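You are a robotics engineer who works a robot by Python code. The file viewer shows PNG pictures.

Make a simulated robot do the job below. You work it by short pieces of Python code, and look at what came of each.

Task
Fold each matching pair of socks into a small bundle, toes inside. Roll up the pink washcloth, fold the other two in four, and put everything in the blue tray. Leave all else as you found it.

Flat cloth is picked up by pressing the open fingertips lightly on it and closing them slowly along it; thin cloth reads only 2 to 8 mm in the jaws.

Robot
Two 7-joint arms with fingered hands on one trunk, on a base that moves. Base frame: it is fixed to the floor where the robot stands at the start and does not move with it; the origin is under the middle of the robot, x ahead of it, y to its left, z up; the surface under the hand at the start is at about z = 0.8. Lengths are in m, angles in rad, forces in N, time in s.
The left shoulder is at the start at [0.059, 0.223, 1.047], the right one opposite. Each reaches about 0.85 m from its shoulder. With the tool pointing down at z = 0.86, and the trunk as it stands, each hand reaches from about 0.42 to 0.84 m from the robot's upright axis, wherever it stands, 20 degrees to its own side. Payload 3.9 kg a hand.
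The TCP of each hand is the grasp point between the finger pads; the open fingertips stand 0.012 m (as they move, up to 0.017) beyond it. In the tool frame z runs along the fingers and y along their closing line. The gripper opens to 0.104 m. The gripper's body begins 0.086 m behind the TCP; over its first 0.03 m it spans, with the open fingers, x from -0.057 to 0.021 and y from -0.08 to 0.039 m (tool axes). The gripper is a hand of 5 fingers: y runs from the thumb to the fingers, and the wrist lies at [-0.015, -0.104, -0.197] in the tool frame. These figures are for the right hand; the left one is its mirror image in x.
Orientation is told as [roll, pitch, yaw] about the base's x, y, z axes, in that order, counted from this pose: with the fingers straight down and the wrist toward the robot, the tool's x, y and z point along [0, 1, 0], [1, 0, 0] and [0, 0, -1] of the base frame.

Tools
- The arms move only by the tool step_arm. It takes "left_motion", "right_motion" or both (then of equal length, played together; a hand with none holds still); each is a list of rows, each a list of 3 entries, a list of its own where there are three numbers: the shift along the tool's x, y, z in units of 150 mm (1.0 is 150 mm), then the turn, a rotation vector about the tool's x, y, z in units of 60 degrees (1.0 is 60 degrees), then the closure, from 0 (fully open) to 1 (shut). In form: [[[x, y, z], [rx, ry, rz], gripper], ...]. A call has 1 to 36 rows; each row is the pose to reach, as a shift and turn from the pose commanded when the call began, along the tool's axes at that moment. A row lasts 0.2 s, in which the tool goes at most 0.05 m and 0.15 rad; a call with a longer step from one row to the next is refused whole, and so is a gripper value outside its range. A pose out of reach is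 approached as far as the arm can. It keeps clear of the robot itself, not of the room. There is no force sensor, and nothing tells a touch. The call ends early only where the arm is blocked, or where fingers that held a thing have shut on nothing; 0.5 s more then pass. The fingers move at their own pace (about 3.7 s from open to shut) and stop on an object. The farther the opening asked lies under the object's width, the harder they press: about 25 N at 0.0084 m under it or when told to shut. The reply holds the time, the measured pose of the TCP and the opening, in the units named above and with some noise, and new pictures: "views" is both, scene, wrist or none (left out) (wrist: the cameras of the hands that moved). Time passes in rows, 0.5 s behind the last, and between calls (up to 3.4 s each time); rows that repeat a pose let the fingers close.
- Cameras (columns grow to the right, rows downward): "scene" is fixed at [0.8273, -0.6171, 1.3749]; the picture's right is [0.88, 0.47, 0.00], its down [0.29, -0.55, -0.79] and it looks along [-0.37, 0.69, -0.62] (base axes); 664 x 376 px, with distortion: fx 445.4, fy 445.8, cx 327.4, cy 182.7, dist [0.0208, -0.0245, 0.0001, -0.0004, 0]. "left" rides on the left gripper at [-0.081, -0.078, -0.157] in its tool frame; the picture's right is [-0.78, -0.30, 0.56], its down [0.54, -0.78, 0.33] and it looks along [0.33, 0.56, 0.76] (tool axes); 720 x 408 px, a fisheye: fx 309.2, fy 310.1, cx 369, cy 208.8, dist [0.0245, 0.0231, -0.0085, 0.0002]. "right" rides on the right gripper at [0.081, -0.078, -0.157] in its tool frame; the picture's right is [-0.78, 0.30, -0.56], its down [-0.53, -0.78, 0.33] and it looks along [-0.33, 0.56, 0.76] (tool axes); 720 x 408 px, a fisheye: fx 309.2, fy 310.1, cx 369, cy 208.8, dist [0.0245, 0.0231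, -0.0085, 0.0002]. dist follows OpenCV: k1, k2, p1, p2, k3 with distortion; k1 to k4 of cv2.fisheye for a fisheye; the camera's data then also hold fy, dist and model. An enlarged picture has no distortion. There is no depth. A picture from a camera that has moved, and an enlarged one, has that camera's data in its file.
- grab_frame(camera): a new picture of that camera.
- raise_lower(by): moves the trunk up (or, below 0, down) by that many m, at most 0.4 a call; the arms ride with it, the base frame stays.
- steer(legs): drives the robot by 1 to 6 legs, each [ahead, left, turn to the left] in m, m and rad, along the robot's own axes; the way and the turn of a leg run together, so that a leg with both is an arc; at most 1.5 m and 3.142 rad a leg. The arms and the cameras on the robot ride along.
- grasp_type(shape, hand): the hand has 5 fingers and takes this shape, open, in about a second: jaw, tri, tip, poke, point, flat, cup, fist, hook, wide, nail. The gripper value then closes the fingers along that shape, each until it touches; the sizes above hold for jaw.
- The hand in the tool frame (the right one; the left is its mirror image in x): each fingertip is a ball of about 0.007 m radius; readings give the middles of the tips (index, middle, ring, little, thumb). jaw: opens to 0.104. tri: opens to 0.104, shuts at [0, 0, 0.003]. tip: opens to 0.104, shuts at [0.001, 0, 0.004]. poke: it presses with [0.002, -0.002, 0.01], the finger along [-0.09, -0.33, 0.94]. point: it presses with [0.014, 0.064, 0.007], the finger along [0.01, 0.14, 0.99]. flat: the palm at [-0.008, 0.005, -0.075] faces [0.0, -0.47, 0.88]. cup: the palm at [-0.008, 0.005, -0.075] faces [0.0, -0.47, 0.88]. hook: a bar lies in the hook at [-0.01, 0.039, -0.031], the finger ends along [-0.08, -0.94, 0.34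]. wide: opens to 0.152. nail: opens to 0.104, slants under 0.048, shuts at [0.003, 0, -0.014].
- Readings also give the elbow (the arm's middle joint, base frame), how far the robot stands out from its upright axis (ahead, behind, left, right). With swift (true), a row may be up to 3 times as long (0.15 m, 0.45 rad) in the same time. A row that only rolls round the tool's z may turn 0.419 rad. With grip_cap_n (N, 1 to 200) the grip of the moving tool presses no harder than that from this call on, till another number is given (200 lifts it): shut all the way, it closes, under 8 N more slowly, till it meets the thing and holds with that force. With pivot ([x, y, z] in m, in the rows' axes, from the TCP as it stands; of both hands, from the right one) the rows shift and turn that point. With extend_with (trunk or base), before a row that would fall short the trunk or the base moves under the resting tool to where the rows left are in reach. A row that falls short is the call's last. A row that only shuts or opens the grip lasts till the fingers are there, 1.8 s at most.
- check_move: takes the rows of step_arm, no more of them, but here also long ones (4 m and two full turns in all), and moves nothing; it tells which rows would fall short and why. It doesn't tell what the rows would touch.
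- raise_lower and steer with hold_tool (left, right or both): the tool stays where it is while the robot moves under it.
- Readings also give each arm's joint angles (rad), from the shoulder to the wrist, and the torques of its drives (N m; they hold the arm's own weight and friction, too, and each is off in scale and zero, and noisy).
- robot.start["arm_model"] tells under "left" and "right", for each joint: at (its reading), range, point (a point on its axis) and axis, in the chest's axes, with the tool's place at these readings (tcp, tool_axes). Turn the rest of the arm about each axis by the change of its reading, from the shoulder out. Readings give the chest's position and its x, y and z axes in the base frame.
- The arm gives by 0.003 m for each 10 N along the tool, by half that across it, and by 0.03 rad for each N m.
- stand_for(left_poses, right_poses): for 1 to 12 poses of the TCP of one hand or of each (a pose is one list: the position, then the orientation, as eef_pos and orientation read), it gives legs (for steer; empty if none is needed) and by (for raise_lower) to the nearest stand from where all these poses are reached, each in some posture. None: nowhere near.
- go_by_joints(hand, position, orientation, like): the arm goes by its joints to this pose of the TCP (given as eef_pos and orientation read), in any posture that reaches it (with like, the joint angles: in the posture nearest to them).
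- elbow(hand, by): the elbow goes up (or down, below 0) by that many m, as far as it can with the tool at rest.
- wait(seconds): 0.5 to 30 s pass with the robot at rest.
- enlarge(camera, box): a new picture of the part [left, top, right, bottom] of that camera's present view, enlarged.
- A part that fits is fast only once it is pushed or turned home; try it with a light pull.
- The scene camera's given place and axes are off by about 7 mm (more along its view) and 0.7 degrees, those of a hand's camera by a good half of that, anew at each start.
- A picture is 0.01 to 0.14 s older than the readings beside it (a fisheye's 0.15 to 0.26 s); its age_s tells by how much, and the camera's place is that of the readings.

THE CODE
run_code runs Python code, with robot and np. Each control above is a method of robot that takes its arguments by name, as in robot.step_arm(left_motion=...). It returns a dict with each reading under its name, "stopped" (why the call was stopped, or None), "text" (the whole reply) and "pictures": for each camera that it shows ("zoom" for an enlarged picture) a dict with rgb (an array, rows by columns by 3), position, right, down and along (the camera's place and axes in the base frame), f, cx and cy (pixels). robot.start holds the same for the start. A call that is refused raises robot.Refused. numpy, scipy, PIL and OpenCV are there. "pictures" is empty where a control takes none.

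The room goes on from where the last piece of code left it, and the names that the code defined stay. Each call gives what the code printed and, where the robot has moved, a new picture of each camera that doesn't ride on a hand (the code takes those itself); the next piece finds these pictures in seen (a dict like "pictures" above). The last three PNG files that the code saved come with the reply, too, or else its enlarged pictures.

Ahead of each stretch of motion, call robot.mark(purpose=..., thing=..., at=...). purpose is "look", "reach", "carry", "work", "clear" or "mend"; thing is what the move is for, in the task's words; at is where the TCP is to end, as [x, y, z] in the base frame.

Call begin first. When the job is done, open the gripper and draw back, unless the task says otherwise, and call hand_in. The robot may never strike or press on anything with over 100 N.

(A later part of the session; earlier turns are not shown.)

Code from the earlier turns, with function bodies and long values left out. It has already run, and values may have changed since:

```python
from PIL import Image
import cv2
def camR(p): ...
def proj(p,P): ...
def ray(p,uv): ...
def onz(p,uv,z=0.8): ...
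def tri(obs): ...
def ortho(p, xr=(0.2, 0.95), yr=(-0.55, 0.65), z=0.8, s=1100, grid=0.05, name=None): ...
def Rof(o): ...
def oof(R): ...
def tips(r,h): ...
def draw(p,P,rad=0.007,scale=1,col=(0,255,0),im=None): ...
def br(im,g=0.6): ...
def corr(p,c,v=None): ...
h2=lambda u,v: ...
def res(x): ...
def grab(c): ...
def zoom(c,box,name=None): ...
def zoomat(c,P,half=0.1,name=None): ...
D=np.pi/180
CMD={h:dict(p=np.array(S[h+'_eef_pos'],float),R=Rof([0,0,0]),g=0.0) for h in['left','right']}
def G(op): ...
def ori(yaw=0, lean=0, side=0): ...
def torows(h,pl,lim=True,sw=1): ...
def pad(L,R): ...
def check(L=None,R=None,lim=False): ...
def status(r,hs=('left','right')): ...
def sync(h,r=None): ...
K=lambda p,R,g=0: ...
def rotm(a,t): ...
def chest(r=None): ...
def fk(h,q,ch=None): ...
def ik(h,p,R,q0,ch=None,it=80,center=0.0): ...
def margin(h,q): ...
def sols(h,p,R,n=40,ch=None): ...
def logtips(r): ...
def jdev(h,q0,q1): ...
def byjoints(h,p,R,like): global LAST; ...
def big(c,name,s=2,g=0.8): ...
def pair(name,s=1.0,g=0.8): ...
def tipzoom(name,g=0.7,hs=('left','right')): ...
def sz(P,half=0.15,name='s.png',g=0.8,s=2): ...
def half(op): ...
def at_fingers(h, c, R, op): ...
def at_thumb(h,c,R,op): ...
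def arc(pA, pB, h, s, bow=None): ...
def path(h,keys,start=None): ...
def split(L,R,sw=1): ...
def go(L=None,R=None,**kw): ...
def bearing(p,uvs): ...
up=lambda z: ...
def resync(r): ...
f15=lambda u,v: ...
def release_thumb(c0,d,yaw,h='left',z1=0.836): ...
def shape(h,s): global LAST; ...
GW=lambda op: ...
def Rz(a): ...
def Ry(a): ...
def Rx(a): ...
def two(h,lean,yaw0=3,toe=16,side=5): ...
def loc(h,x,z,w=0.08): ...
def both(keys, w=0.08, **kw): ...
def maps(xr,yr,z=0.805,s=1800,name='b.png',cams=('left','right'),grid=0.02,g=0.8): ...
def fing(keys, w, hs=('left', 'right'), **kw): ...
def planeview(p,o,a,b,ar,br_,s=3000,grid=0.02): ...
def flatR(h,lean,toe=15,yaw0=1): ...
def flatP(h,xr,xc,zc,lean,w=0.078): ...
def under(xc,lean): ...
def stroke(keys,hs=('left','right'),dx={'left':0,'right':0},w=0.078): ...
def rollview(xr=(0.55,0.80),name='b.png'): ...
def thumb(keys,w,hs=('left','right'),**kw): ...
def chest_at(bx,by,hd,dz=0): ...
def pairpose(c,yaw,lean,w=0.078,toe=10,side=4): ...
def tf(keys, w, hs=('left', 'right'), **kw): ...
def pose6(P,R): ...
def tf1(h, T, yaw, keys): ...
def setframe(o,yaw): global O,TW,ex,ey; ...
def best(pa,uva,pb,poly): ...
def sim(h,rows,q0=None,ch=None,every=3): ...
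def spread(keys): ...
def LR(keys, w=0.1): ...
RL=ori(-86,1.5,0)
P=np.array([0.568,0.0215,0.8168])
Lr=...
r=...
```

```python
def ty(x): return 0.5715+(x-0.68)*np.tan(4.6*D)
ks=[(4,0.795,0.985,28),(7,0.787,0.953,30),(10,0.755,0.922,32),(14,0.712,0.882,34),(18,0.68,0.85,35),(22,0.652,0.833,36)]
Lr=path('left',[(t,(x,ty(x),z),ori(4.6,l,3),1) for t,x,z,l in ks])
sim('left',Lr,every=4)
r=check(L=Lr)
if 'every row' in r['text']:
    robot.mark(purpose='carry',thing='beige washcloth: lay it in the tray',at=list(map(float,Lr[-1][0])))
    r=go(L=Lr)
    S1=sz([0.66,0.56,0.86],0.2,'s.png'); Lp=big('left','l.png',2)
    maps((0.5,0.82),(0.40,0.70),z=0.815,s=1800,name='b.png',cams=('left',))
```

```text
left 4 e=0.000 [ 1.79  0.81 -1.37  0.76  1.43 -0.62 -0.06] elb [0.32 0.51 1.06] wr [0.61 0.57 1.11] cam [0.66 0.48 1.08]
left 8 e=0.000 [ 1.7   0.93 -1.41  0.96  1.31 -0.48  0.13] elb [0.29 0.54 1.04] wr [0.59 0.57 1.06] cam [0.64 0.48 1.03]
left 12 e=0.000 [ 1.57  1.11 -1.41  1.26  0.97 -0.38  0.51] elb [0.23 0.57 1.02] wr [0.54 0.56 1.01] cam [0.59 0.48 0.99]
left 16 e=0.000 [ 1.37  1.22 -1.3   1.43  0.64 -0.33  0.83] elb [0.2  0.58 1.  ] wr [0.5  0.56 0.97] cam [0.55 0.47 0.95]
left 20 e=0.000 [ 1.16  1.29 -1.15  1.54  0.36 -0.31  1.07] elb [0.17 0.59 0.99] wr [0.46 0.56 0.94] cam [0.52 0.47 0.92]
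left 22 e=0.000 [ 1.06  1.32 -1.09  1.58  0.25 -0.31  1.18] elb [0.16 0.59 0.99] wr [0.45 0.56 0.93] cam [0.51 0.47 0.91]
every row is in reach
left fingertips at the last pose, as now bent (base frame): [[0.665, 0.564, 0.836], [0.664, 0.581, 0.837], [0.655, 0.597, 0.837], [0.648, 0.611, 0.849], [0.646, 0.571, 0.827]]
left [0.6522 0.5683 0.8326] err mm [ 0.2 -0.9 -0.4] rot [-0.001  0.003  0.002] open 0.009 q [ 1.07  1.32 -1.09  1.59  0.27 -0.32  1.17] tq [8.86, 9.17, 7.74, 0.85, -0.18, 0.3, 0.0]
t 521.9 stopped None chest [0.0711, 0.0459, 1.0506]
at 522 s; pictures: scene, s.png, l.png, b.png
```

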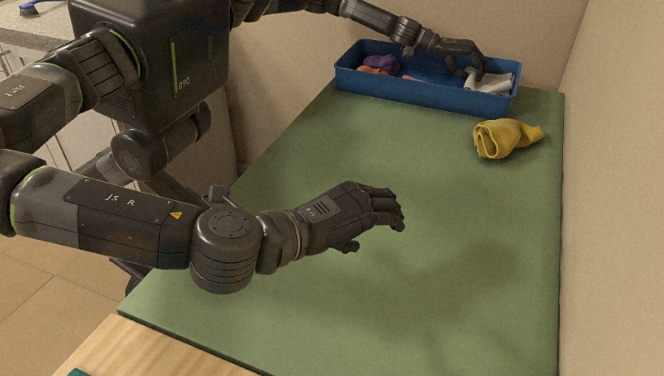

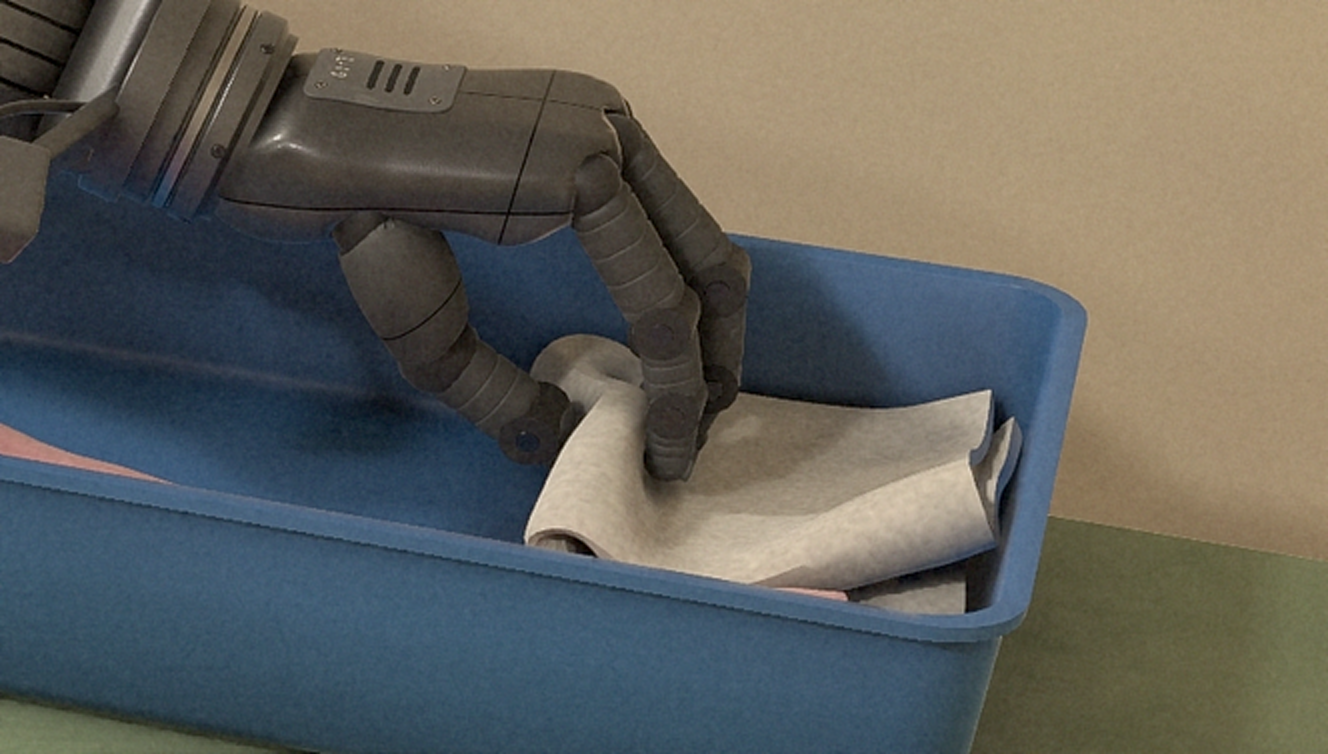

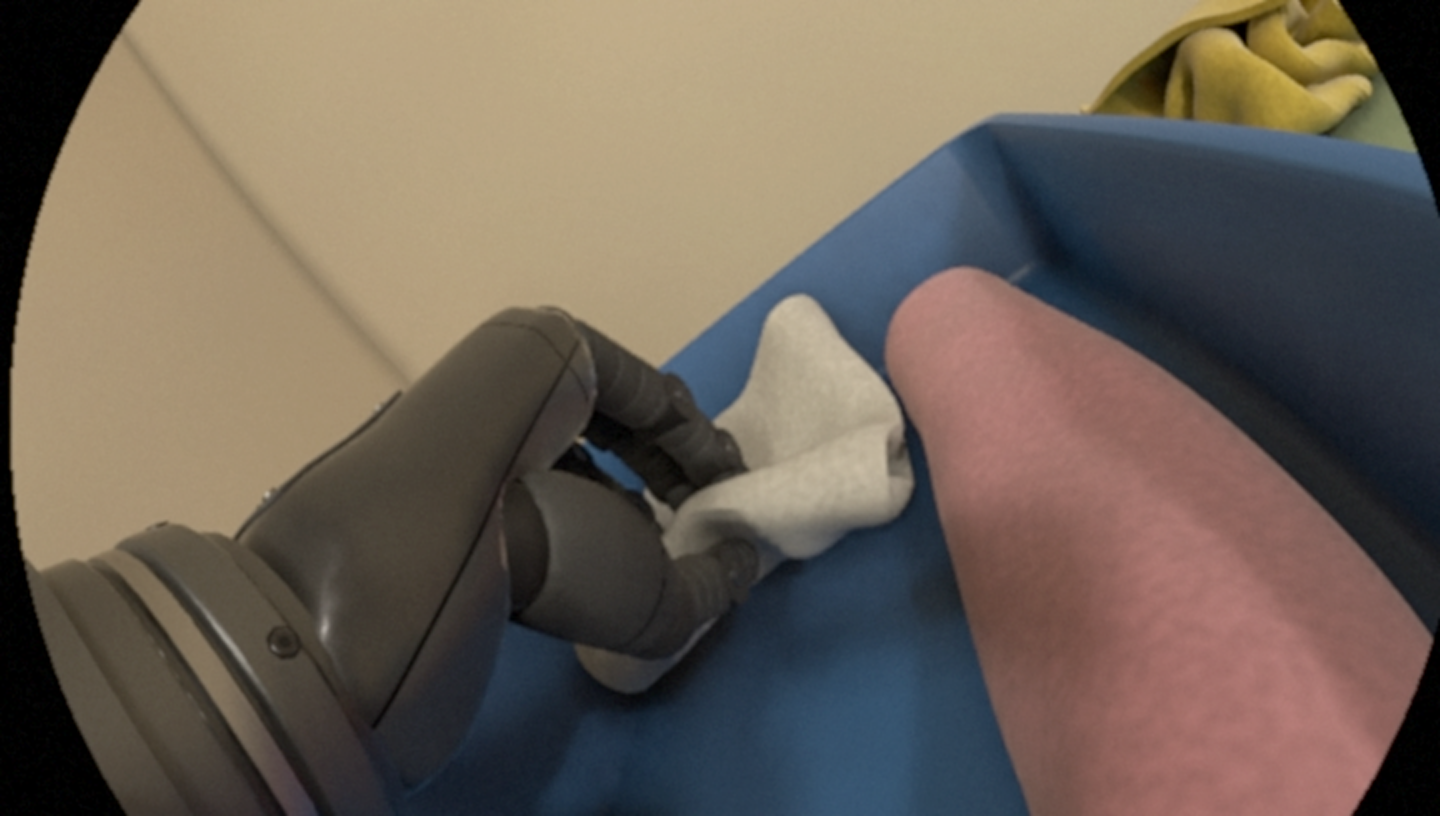

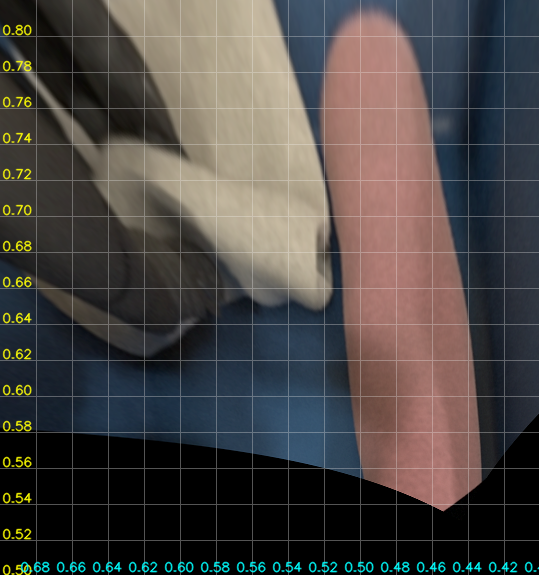

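```python
ks=[(3,0.640,0.832,37,1),(8,0.636,0.834,37,G(0.04)),(12,0.598,0.838,37,G(0.046)),(15,0.59,0.875,33,G(0.046)),(20,0.62,0.97,22,G(0.046))]
Lr=path('left',[(t,(x,ty(x),z),ori(4.6,l,3),g) for t,x,z,l,g in ks])
for i in range(3): Lr[i]=(Lr[i][0],Lr[i][1],1.0)
sim('left',Lr,every=4)
r=check(L=Lr)
if 'every row' in r['text']:
    robot.mark(purpose='clear',thing='beige washcloth',at=list(map(float,Lr[-1][0])))
    r=go(L=Lr)
    S1=sz([0.66,0.56,0.84],0.16,'s.png'); Lp=big('left','l.png',2)
    maps((0.5,0.82),(0.40,0.70),z=0.82,s=1800,name='b.png',cams=('left',))
```

```text
left 4 e=0.000 [ 0.97  1.35 -1.01  1.63  0.13 -0.31  1.29] elb [0.14 0.59 0.99] wr [0.44 0.56 0.93] cam [0.49 0.47 0.91]
left 8 e=0.000 [ 0.96  1.36 -1.01  1.64  0.13 -0.31  1.3 ] elb [0.14 0.59 0.99] wr [0.43 0.56 0.93] cam [0.49 0.47 0.91]
left 12 e=0.000 [ 0.81  1.48 -0.92  1.78 -0.05 -0.33  1.53] elb [0.11 0.6  1.01] wr [0.4  0.55 0.93] cam [0.45 0.46 0.91]
left 16 e=0.000 [ 1.04  1.52 -0.95  1.82  0.74 -0.46  0.81] elb [0.1  0.6  1.03] wr [0.4  0.55 1.01] cam [0.46 0.46 0.98]
left 20 e=0.000 [ 1.33  1.32 -0.84  1.63  1.14 -0.92  0.32] elb [0.16 0.59 1.02] wr [0.45 0.56 1.11] cam [0.5  0.47 1.08]
every row is in reach
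left fingertips at the last pose, as now bent (base frame): [[0.634, 0.561, 0.971], [0.634, 0.578, 0.971], [0.624, 0.594, 0.973], [0.62, 0.608, 0.986], [0.613, 0.568, 0.966]]
left [0.6202 0.5653 0.9699] err mm [ 0.2 -1.4 -0.1] rot [-0.    -0.     0.002] open 0.0436 q [ 1.34  1.33 -0.85  1.64  1.15 -0.92  0.33] tq [8.31, 6.44, 7.76, 0.37, -0.26, 1.03, 0.03]
t 527.4 stopped None chest [0.0715, 0.0458, 1.0502]
at 527 s; pictures: scene, s.png, l.png, b.png
```

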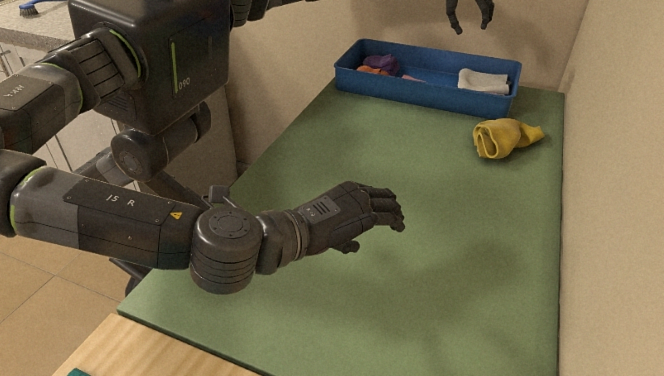

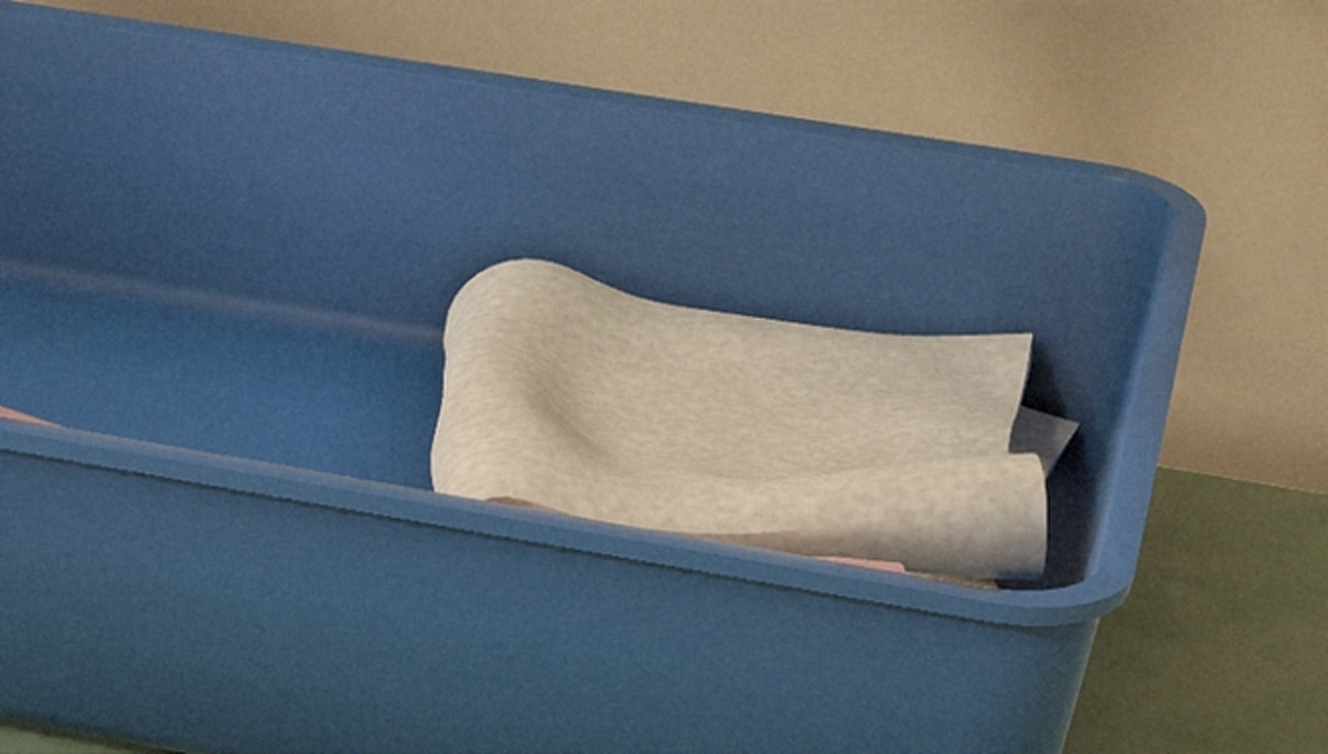

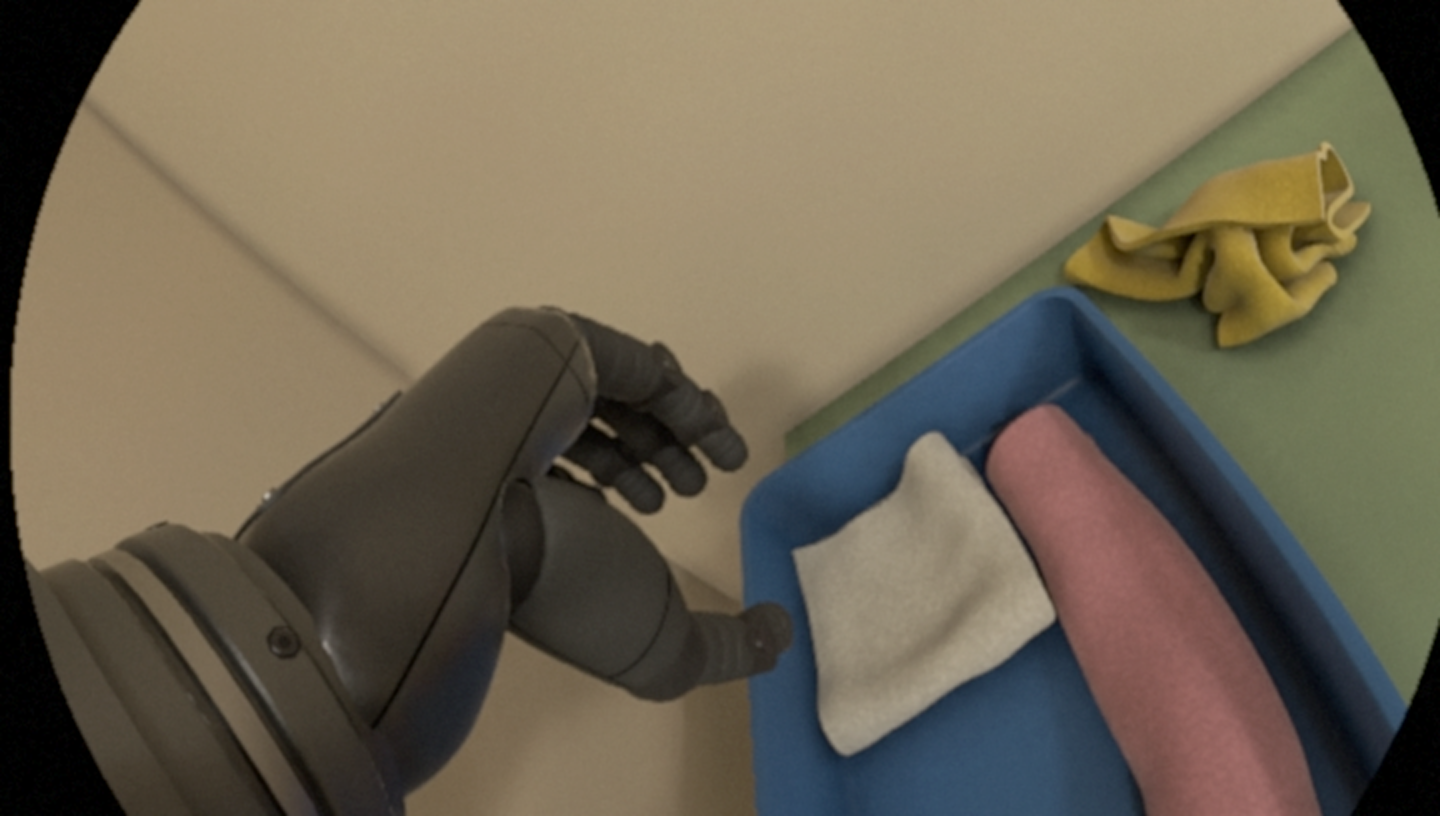

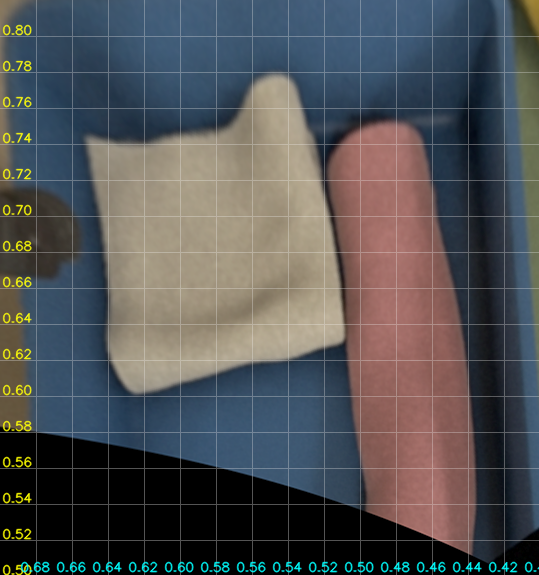

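```python
YC=np.array([0.78,0.32,0.83])
def zs(c,P,half,name,s=1.5):
    z=zoomat(c,P,half); Image.fromarray(cv2.resize(br(z['rgb'],0.8),None,fx=s,fy=s,interpolation=cv2.INTER_CUBIC)).save(name); return z
Y0=sz(YC,0.13,'s.png'); Y1=zs('left',YC,0.12,'l.png'); Y2=zs('right',YC,0.11,'r.png')
print(Y1['position'],Y2['position'])
```

```text
[0.50115504 0.46478671 1.08084442] [ 0.50765224 -0.28805556  1.00855321]
at 527 s; pictures: s.png, l.png, r.png
```

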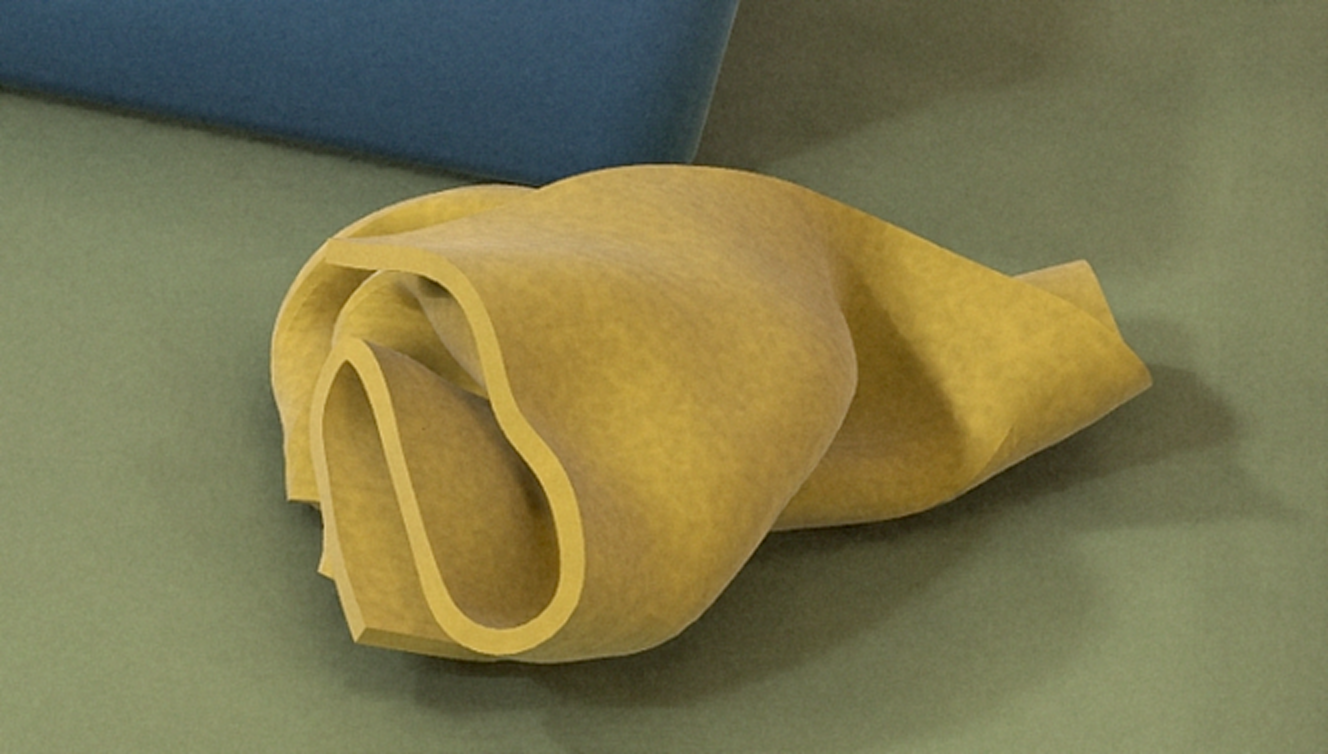

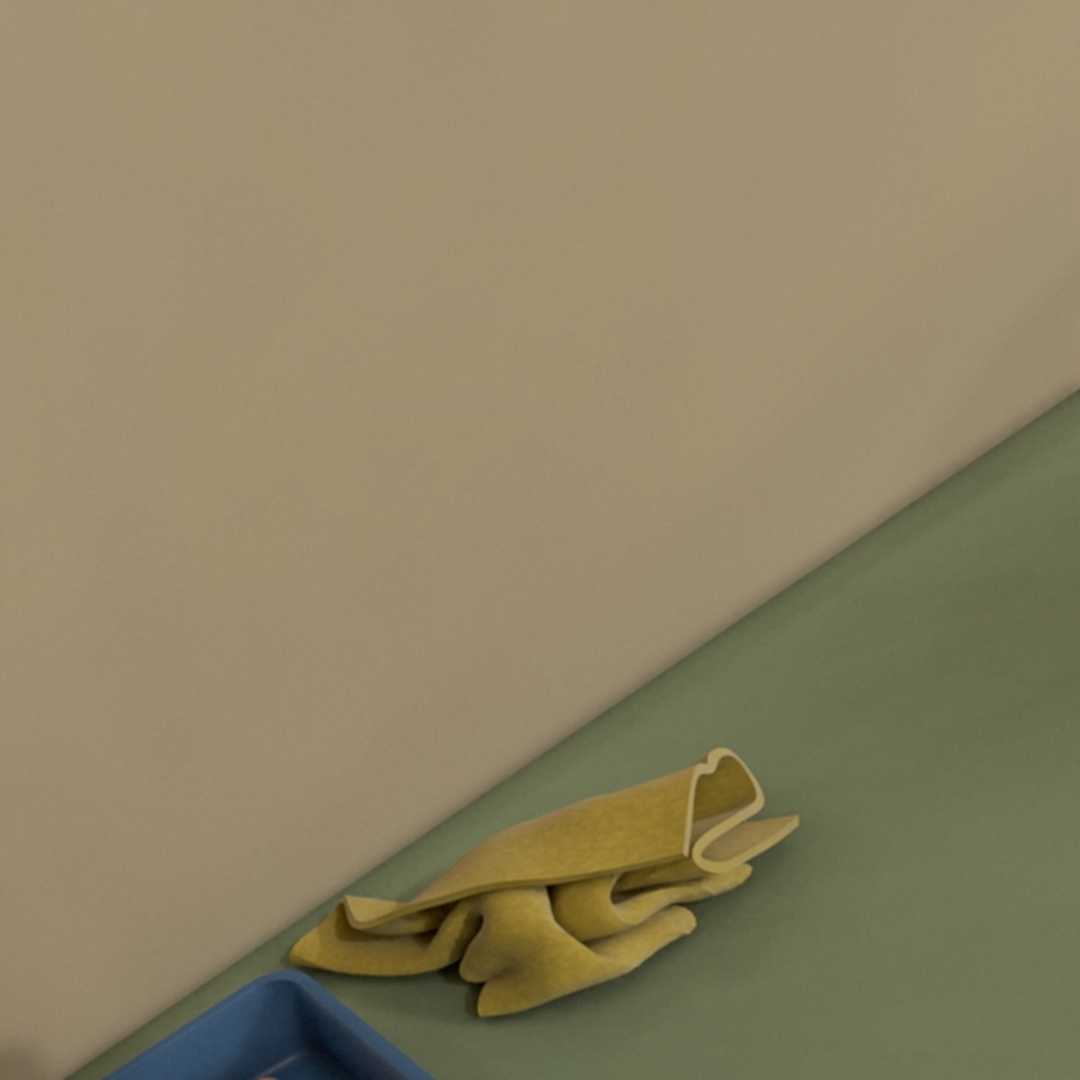

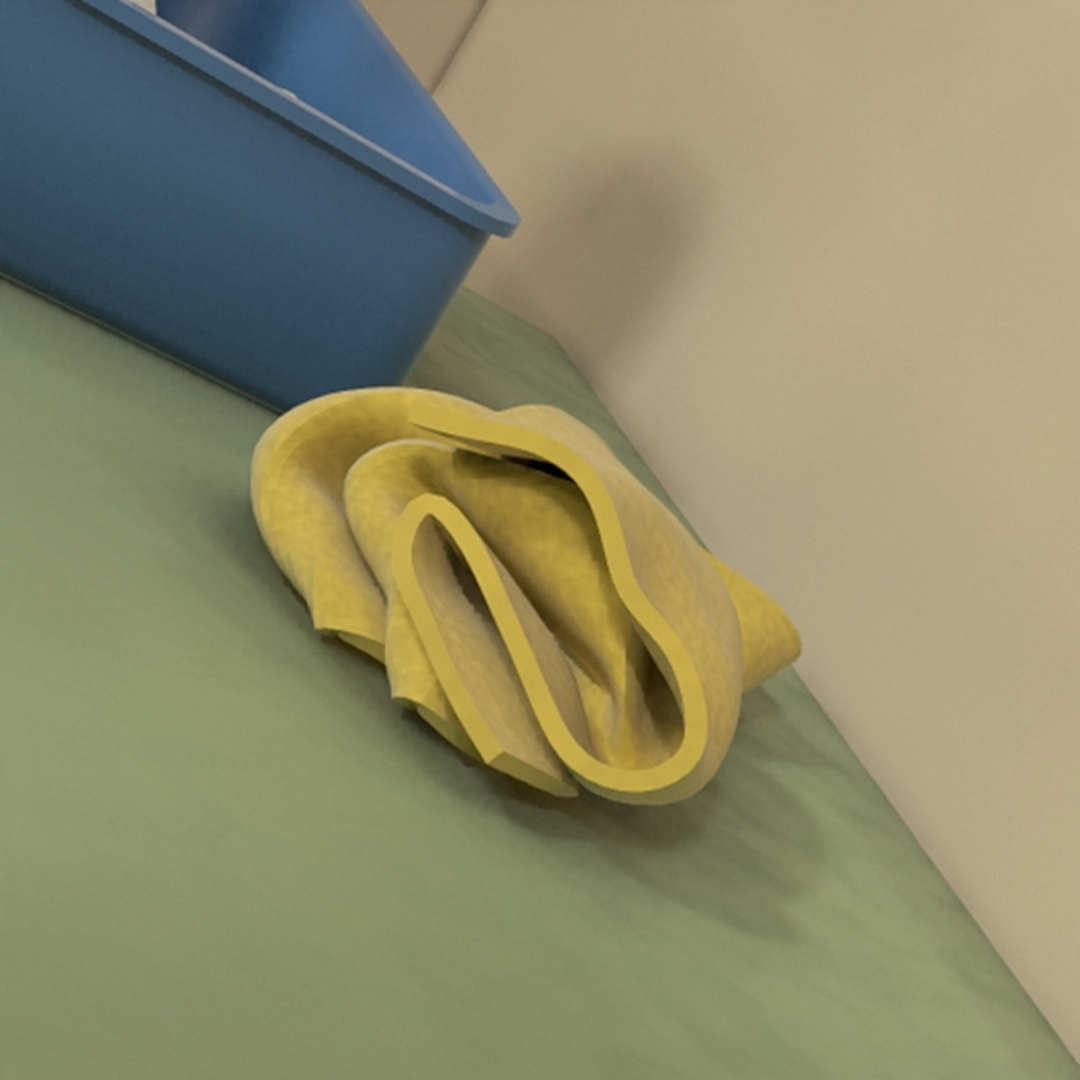

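```python
def t3(a,b,c):
    obs=[(p,np.array(uv)/s) for p,uv,s in ((Y0,a,2),(Y1,b,1.5),(Y2,c,1.5)) if uv is not None]
    X,e=tri(obs); return X,np.round(e,4)
P1,e=t3((329,248),(686,853),(413,420)); print('P1',P1.round(3),e)
P2,e=t3((360,634),(798,819),(492,758)); print('P2',P2.round(3),e)
print('loop',t3((350,345),(700,862),(430,502))); print('bottom',t3((505,642),(760,800),(640,782)))
sedge=np.array([(329,250),(380,256),(430,264),(465,290),(488,350),(505,410),(545,460),(572,530),(560,605),(505,642)])/2
for uv in [(450,423),(490,432),(540,445),(580,475),(610,550),(650,625),(695,720)]:
    print(uv,np.round(best(Y2,np.array(uv)/1.5,Y0,sedge)[1],3))
for uv in [(650,862),(600,872),(540,880),(480,889),(430,902)]:
    print(uv,np.round(best(Y1,np.array(uv)/1.5,Y0,np.array([(332,238),(400,232),(470,213),(540,188),(620,166),(700,166),(790,183)])/2)[1],3))
print('P4',t3((1150,383),(347,897),None),t3((1087,262),(292,958),None))
```

```text
P1 [0.72  0.298 0.853] [0.001  0.0019 0.0011]
P2 [0.746 0.242 0.813] [0.0013 0.0021 0.001 ]
loop (array([0.72730996, 0.2890945 , 0.83961868]), array([0.0004, 0.0003, 0.0006]))
bottom (array([0.76913412, 0.23873139, 0.81911546]), array([0.    , 0.0043, 0.0043]))
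(450, 423) [0.723 0.29  0.857]
(490, 432) [0.728 0.285 0.861]
(540, 445) [0.735 0.278 0.865]
(580, 475) [0.744 0.275 0.864]
(610, 550) [0.753 0.266 0.856]
(650, 625) [0.764 0.255 0.848]
(695, 720) [0.775 0.239 0.839]
(650, 862) [0.727 0.305 0.853]
(600, 872) [0.735 0.315 0.853]
(540, 880) [0.747 0.329 0.855]
(480, 889) [0.761 0.344 0.856]
(430, 902) [0.776 0.358 0.852]
P4 (array([0.8575422 , 0.36764683, 0.82505949]), array([0.001, 0.001])) (array([0.84099238, 0.41616607, 0.81869822]), array([0.0006, 0.0006]))
at 527 s; pictures: none, as the robot has not moved
```

```python
RL=ori(36,50,0); ua=Rz(45)@np.array([1.,0,0]); op=0.036
Tin=np.array([0.7435,0.294,0.850]); Tpre=Tin-0.05*ua+up(0.006)
pre=at_thumb('left',Tpre,RL,op)
Lr=path('left',[(7,(0.645,0.40,0.975),ori(14,32,1),G(0.04)),(13,pre+np.array([-0.012,0.008,0.045]),ori(30,46,0),G(op)),(17,pre,RL,G(op))])
sim('left',Lr,every=3)
r=check(L=Lr)
if 'every row' in r['text']:
    robot.mark(purpose='reach',thing='yellow washcloth, top corner',at=list(map(float,pre)))
    r=go(L=Lr)
    print(tips(r,'left').round(4))
    Y0=sz([0.74,0.29,0.85],0.1,'s.png'); Y1=zs('left',[0.735,0.29,0.853],0.055,'l.png'); Y2=zs('right',[0.735,0.29,0.853],0.08,'r.png')
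```

```text
left 3 e=0.000 [ 1.33  1.27 -0.87  1.83  0.85 -0.99  0.68] elb [0.18 0.59 1.01] wr [0.45 0.48 1.1 ] cam [0.5  0.4  1.08]
left 6 e=0.000 [ 1.33  1.11 -0.89  1.98  0.56 -1.2   0.96] elb [0.23 0.57 0.99] wr [0.45 0.39 1.09] cam [0.52 0.31 1.07]
left 9 e=0.000 [ 1.34  0.84 -0.99  1.99  0.21 -1.45  1.15] elb [0.29 0.52 0.96] wr [0.47 0.29 1.06] cam [0.54 0.22 1.04]
left 12 e=0.000 [ 1.32  0.56 -1.14  1.81 -0.15 -1.59  1.3 ] elb [0.35 0.45 0.93] wr [0.51 0.2  1.  ] cam [0.59 0.14 0.99]
left 15 e=0.000 [ 1.27  0.45 -1.22  1.67 -0.34 -1.63  1.41] elb [0.36 0.41 0.91] wr [0.53 0.16 0.95] cam [0.62 0.11 0.94]
left 17 e=0.000 [ 1.25  0.39 -1.26  1.58 -0.41 -1.65  1.47] elb [0.36 0.4  0.9 ] wr [0.53 0.15 0.92] cam [0.63 0.1  0.92]
every row is in reach
left fingertips at the last pose, as now bent (base frame): [[0.741, 0.274, 0.897], [0.73, 0.289, 0.897], [0.719, 0.301, 0.9], [0.703, 0.308, 0.91], [0.705, 0.256, 0.852]]
left [0.72   0.2708 0.9043] err mm [ 0.6  4.  27.1] rot [-0.014  0.007 -0.038] open 0.0352 q [ 1.32  0.45 -1.27  1.66 -0.32 -1.65  1.46] tq [14.5, 1.35, 6.14, 2.49, -1.22, 0.02, -0.06]
t 532.0 stopped stopped in row 17 (left hand): the arm was blocked; the commanded pose is now the measured one chest [0.0727, 0.0445, 1.0505]
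!!! clock: 532.0
left_eef_pos: [0.72, 0.2708, 0.9043]
left_orientation: [-0.012, -0.859, 0.599]
left_opening: 0.0352
left_shape: jaw
left_fingertips: [[-0.006, 0.0251, 0.0043], [0.0111, 0.0253, 0.0041], [0.0281, 0.0263, 0.0018], [0.0432, 0.0281, -0.0113], [0.0002, -0.0263, 0.0035]]
left_joint angles: [1.319, 0.454, -1.269, 1.658, -0.321, -1.648, 1.456]
left_joint torques: [14.5, 1.35, 6.14, 2.49, -1.22, 0.02, -0.06]
left_elbow: [0.362, 0.416, 0.924]
right_eef_pos: [0.661, -0.1893, 0.9297]
right_orientation: [0.005, -0.663, 1.042]
right_opening: 0.0449
right_shape: jaw
right_fingertips: [[0.0064, 0.029, 0.0042], [-0.0108, 0.0303, 0.005], [-0.0285, 0.0298, -0.0001], [-0.0433, 0.0325, -0.0127], [0.0001, -0.0297, 0.0031]]
right_joint angles: [2.149, 1.147, -2.196, 1.504, 0.065, 0.67, 1.511]
right_joint torques: [13.33, -3.64, 7.39, -0.66, 0.65, 0.09, 0.0]
right_elbow: [0.286, -0.456, 1.092]
left joints allow a turn about the tool's z of: [4.538, -2.443]
trunk travel left (down, up): [-0.169, 0.222]
robot x, y, heading: [0.0471, 0.0466, 0.068]
stands out: [0.72, 0.42, 0.42, 0.58]
chest position: [0.0727, 0.0445, 1.0505]
chest axes: [[0.9817, 0.0671, -0.1782], [-0.068, 0.9977, 0.001], [0.1778, 0.0112, 0.984]]
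stopped in row 17 (left hand): the arm was blocked; the commanded pose is now the measured one
[[0.7396 0.2769 0.9205]
 [0.7301 0.2911 0.9207]
 [0.7197 0.3046 0.9228]
 [0.704  0.3123 0.9326]
 [0.7079 0.2627 0.8821]]
at 532 s; pictures: scene, s.png, l.png, r.png
```

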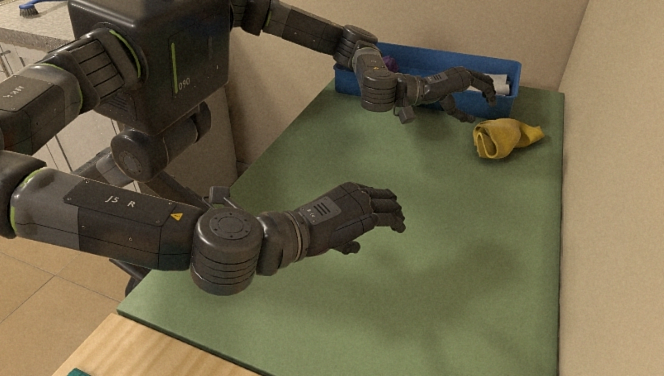

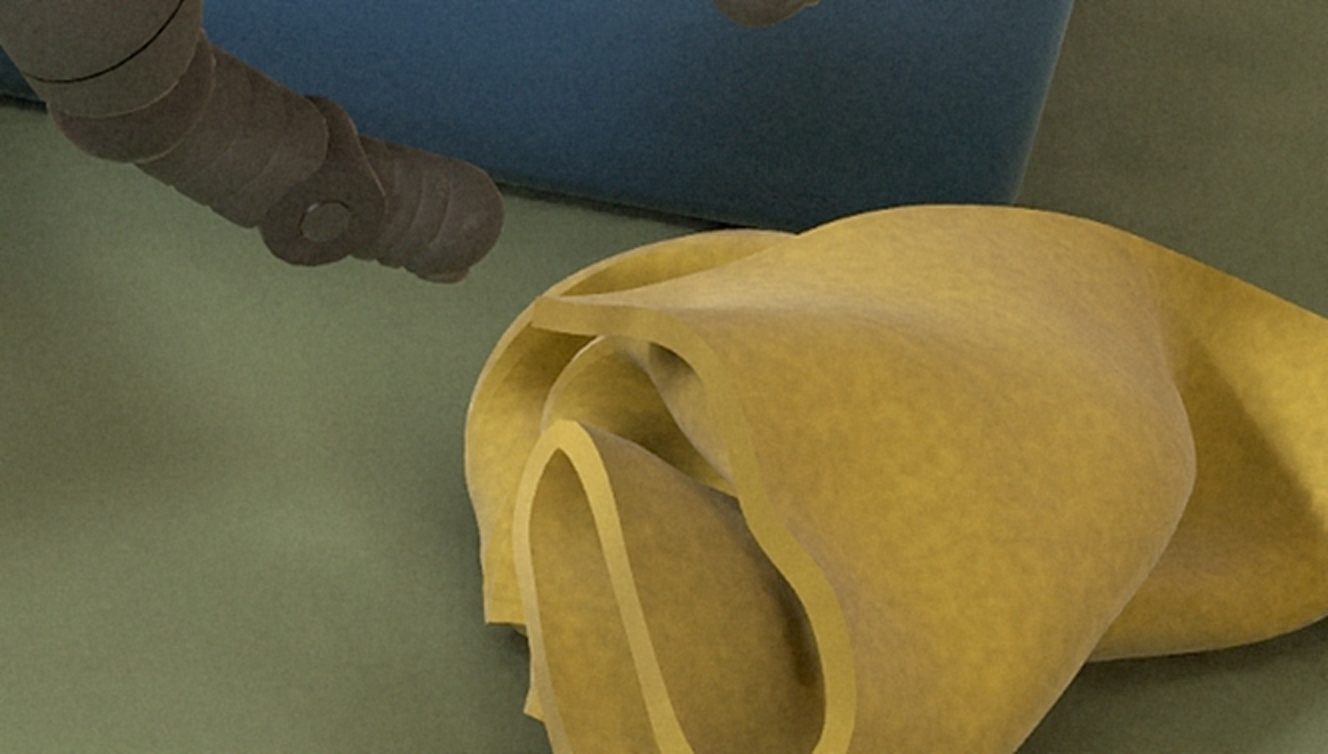

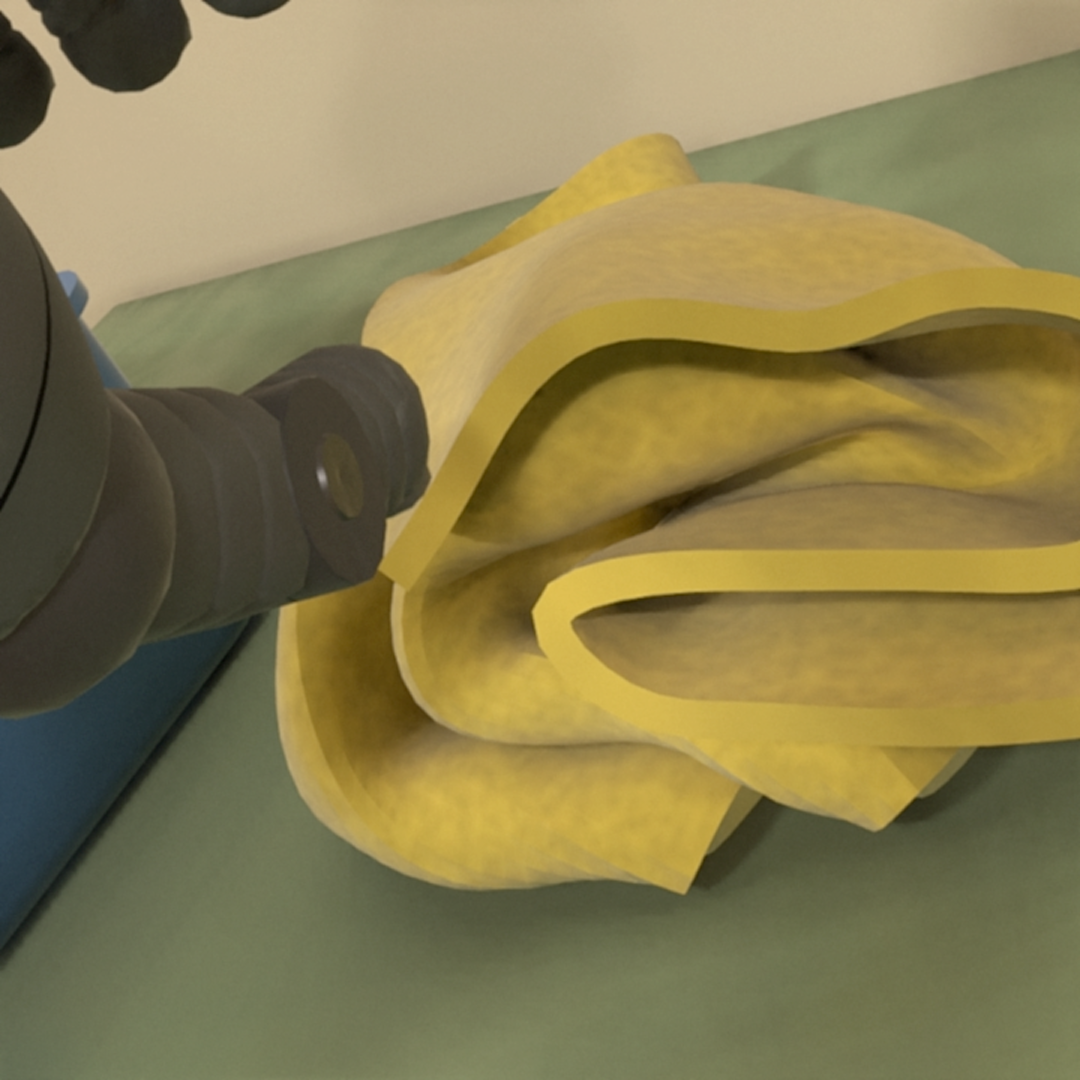

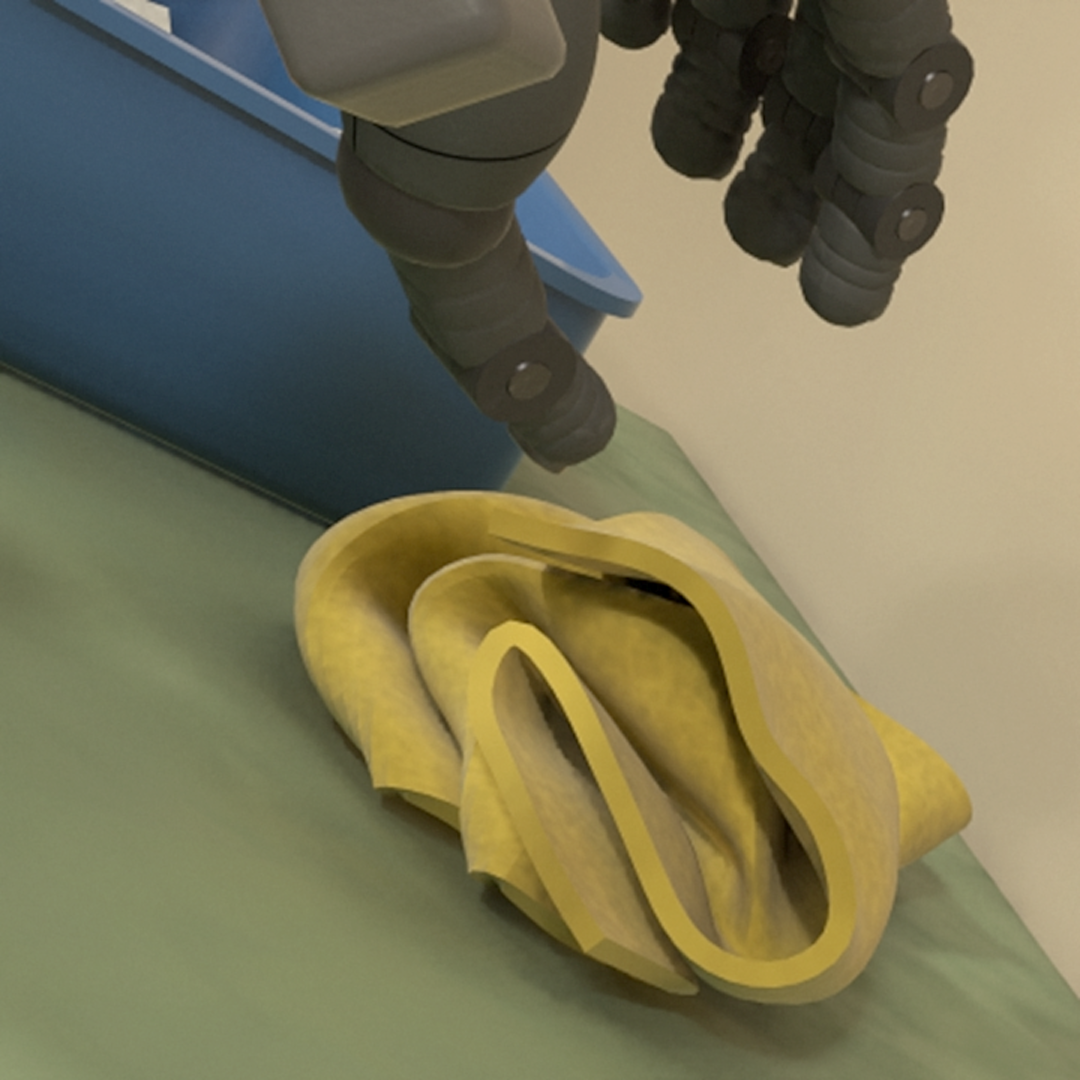

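```python
robot.mark(purpose='mend',thing='left elbow clear of the blue tray',at=list(map(float,r['left_eef_pos'])))
r=robot.elbow(hand='left',by=0.12); LAST=r; resync(r)
print(r['stopped'],r['left_elbow'],r['left_joint angles'],r['left_eef_pos'],r['left_orientation'])
a=grab('scene'); b=robot.start['pictures']['scene']
Image.fromarray(cv2.resize(np.vstack([a['rgb'][20:180,300:580],b['rgb'][20:180,300:580]]),None,fx=4,fy=4,interpolation=cv2.INTER_CUBIC)).save('s.png')
```

```text
None [0.387, 0.417, 1.046] [1.768, 0.45, -1.88, 1.658, 0.098, -1.698, 1.895] [0.719, 0.2702, 0.906] [-0.014, -0.864, 0.6]
at 533 s; pictures: scene, s.png
```

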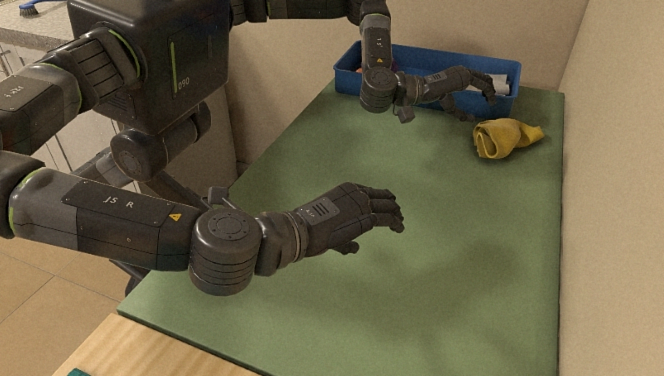

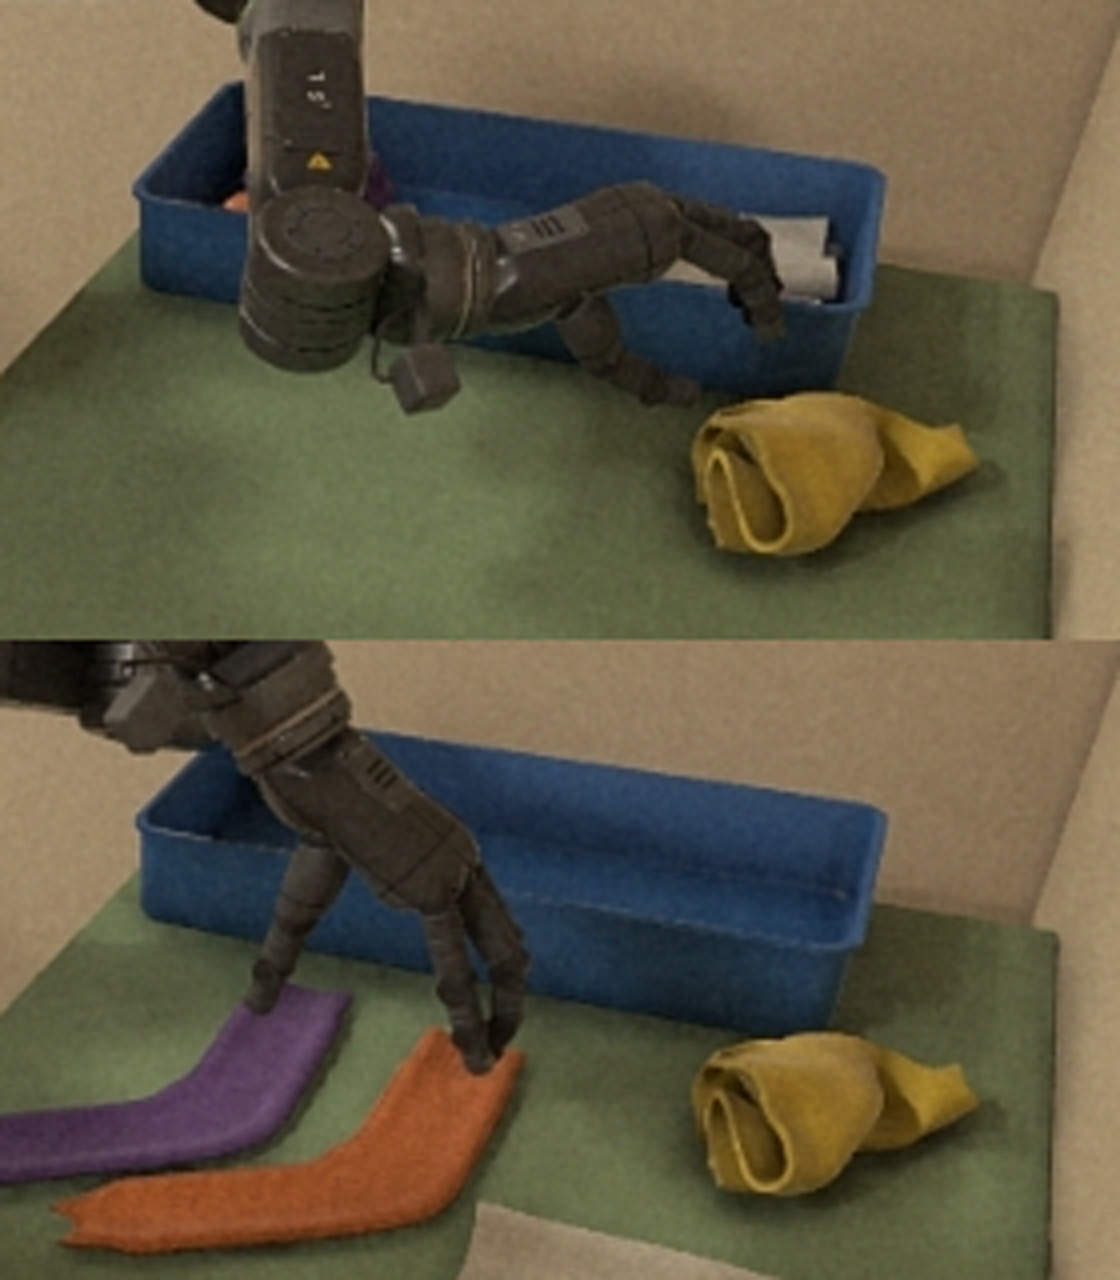

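```python
Tin=np.array([0.7495,0.297,0.8505])
ks=[(4,Tin-0.045*ua+up(0.003),op),(7,Tin-0.02*ua,op),(10,Tin,op),(14,Tin+up(0.006),0.012)]
Lr=path('left',[(t,at_thumb('left',T,RL,o),RL,G(o)) for t,T,o in ks]); Lr.append(K(Lr[-1][0],RL,1))
sim('left',Lr,every=5)
robot.mark(purpose='reach',thing='yellow washcloth, top corner',at=list(map(float,Lr[-1][0])))
r=go(L=Lr,grip_cap_n=15)
print(tips(r,'left').round(4))
Y0=sz([0.74,0.29,0.85],0.1,'s.png'); Y1=zs('left',[0.745,0.295,0.86],0.055,'l.png'); Y2=zs('right',[0.735,0.29,0.853],0.08,'r.png')
```

```text
left 5 e=0.000 [ 1.7   0.4  -1.91  1.52  0.07 -1.67  1.93] elb [0.39 0.4  1.03] wr [0.55 0.16 0.92] cam [0.64 0.11 0.91]
left 10 e=0.000 [ 1.7   0.42 -1.91  1.42  0.06 -1.55  1.93] elb [0.39 0.41 1.03] wr [0.58 0.19 0.92] cam [0.67 0.14 0.91]
left 15 e=0.000 [ 1.7   0.42 -1.91  1.44  0.06 -1.57  1.94] elb [0.39 0.41 1.02] wr [0.57 0.18 0.92] cam [0.66 0.13 0.91]
left [0.7547 0.3015 0.8677] err mm [ 0.2  0.9 -0.8] rot [-0.002  0.003 -0.   ] open 0.0 q [ 1.7   0.43 -1.9   1.46  0.05 -1.58  1.93] tq [15.63, 1.59, 5.81, -0.66, -1.09, -0.34, 0.04]
t 538.6 stopped None chest [0.0725, 0.0443, 1.0499]
[[0.7658 0.2997 0.8689]
 [0.7525 0.3135 0.8662]
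 [0.7372 0.324  0.8668]
 [0.7223 0.3315 0.877 ]
 [0.7536 0.2997 0.8589]]
at 539 s; pictures: scene, s.png, l.png, r.png
```

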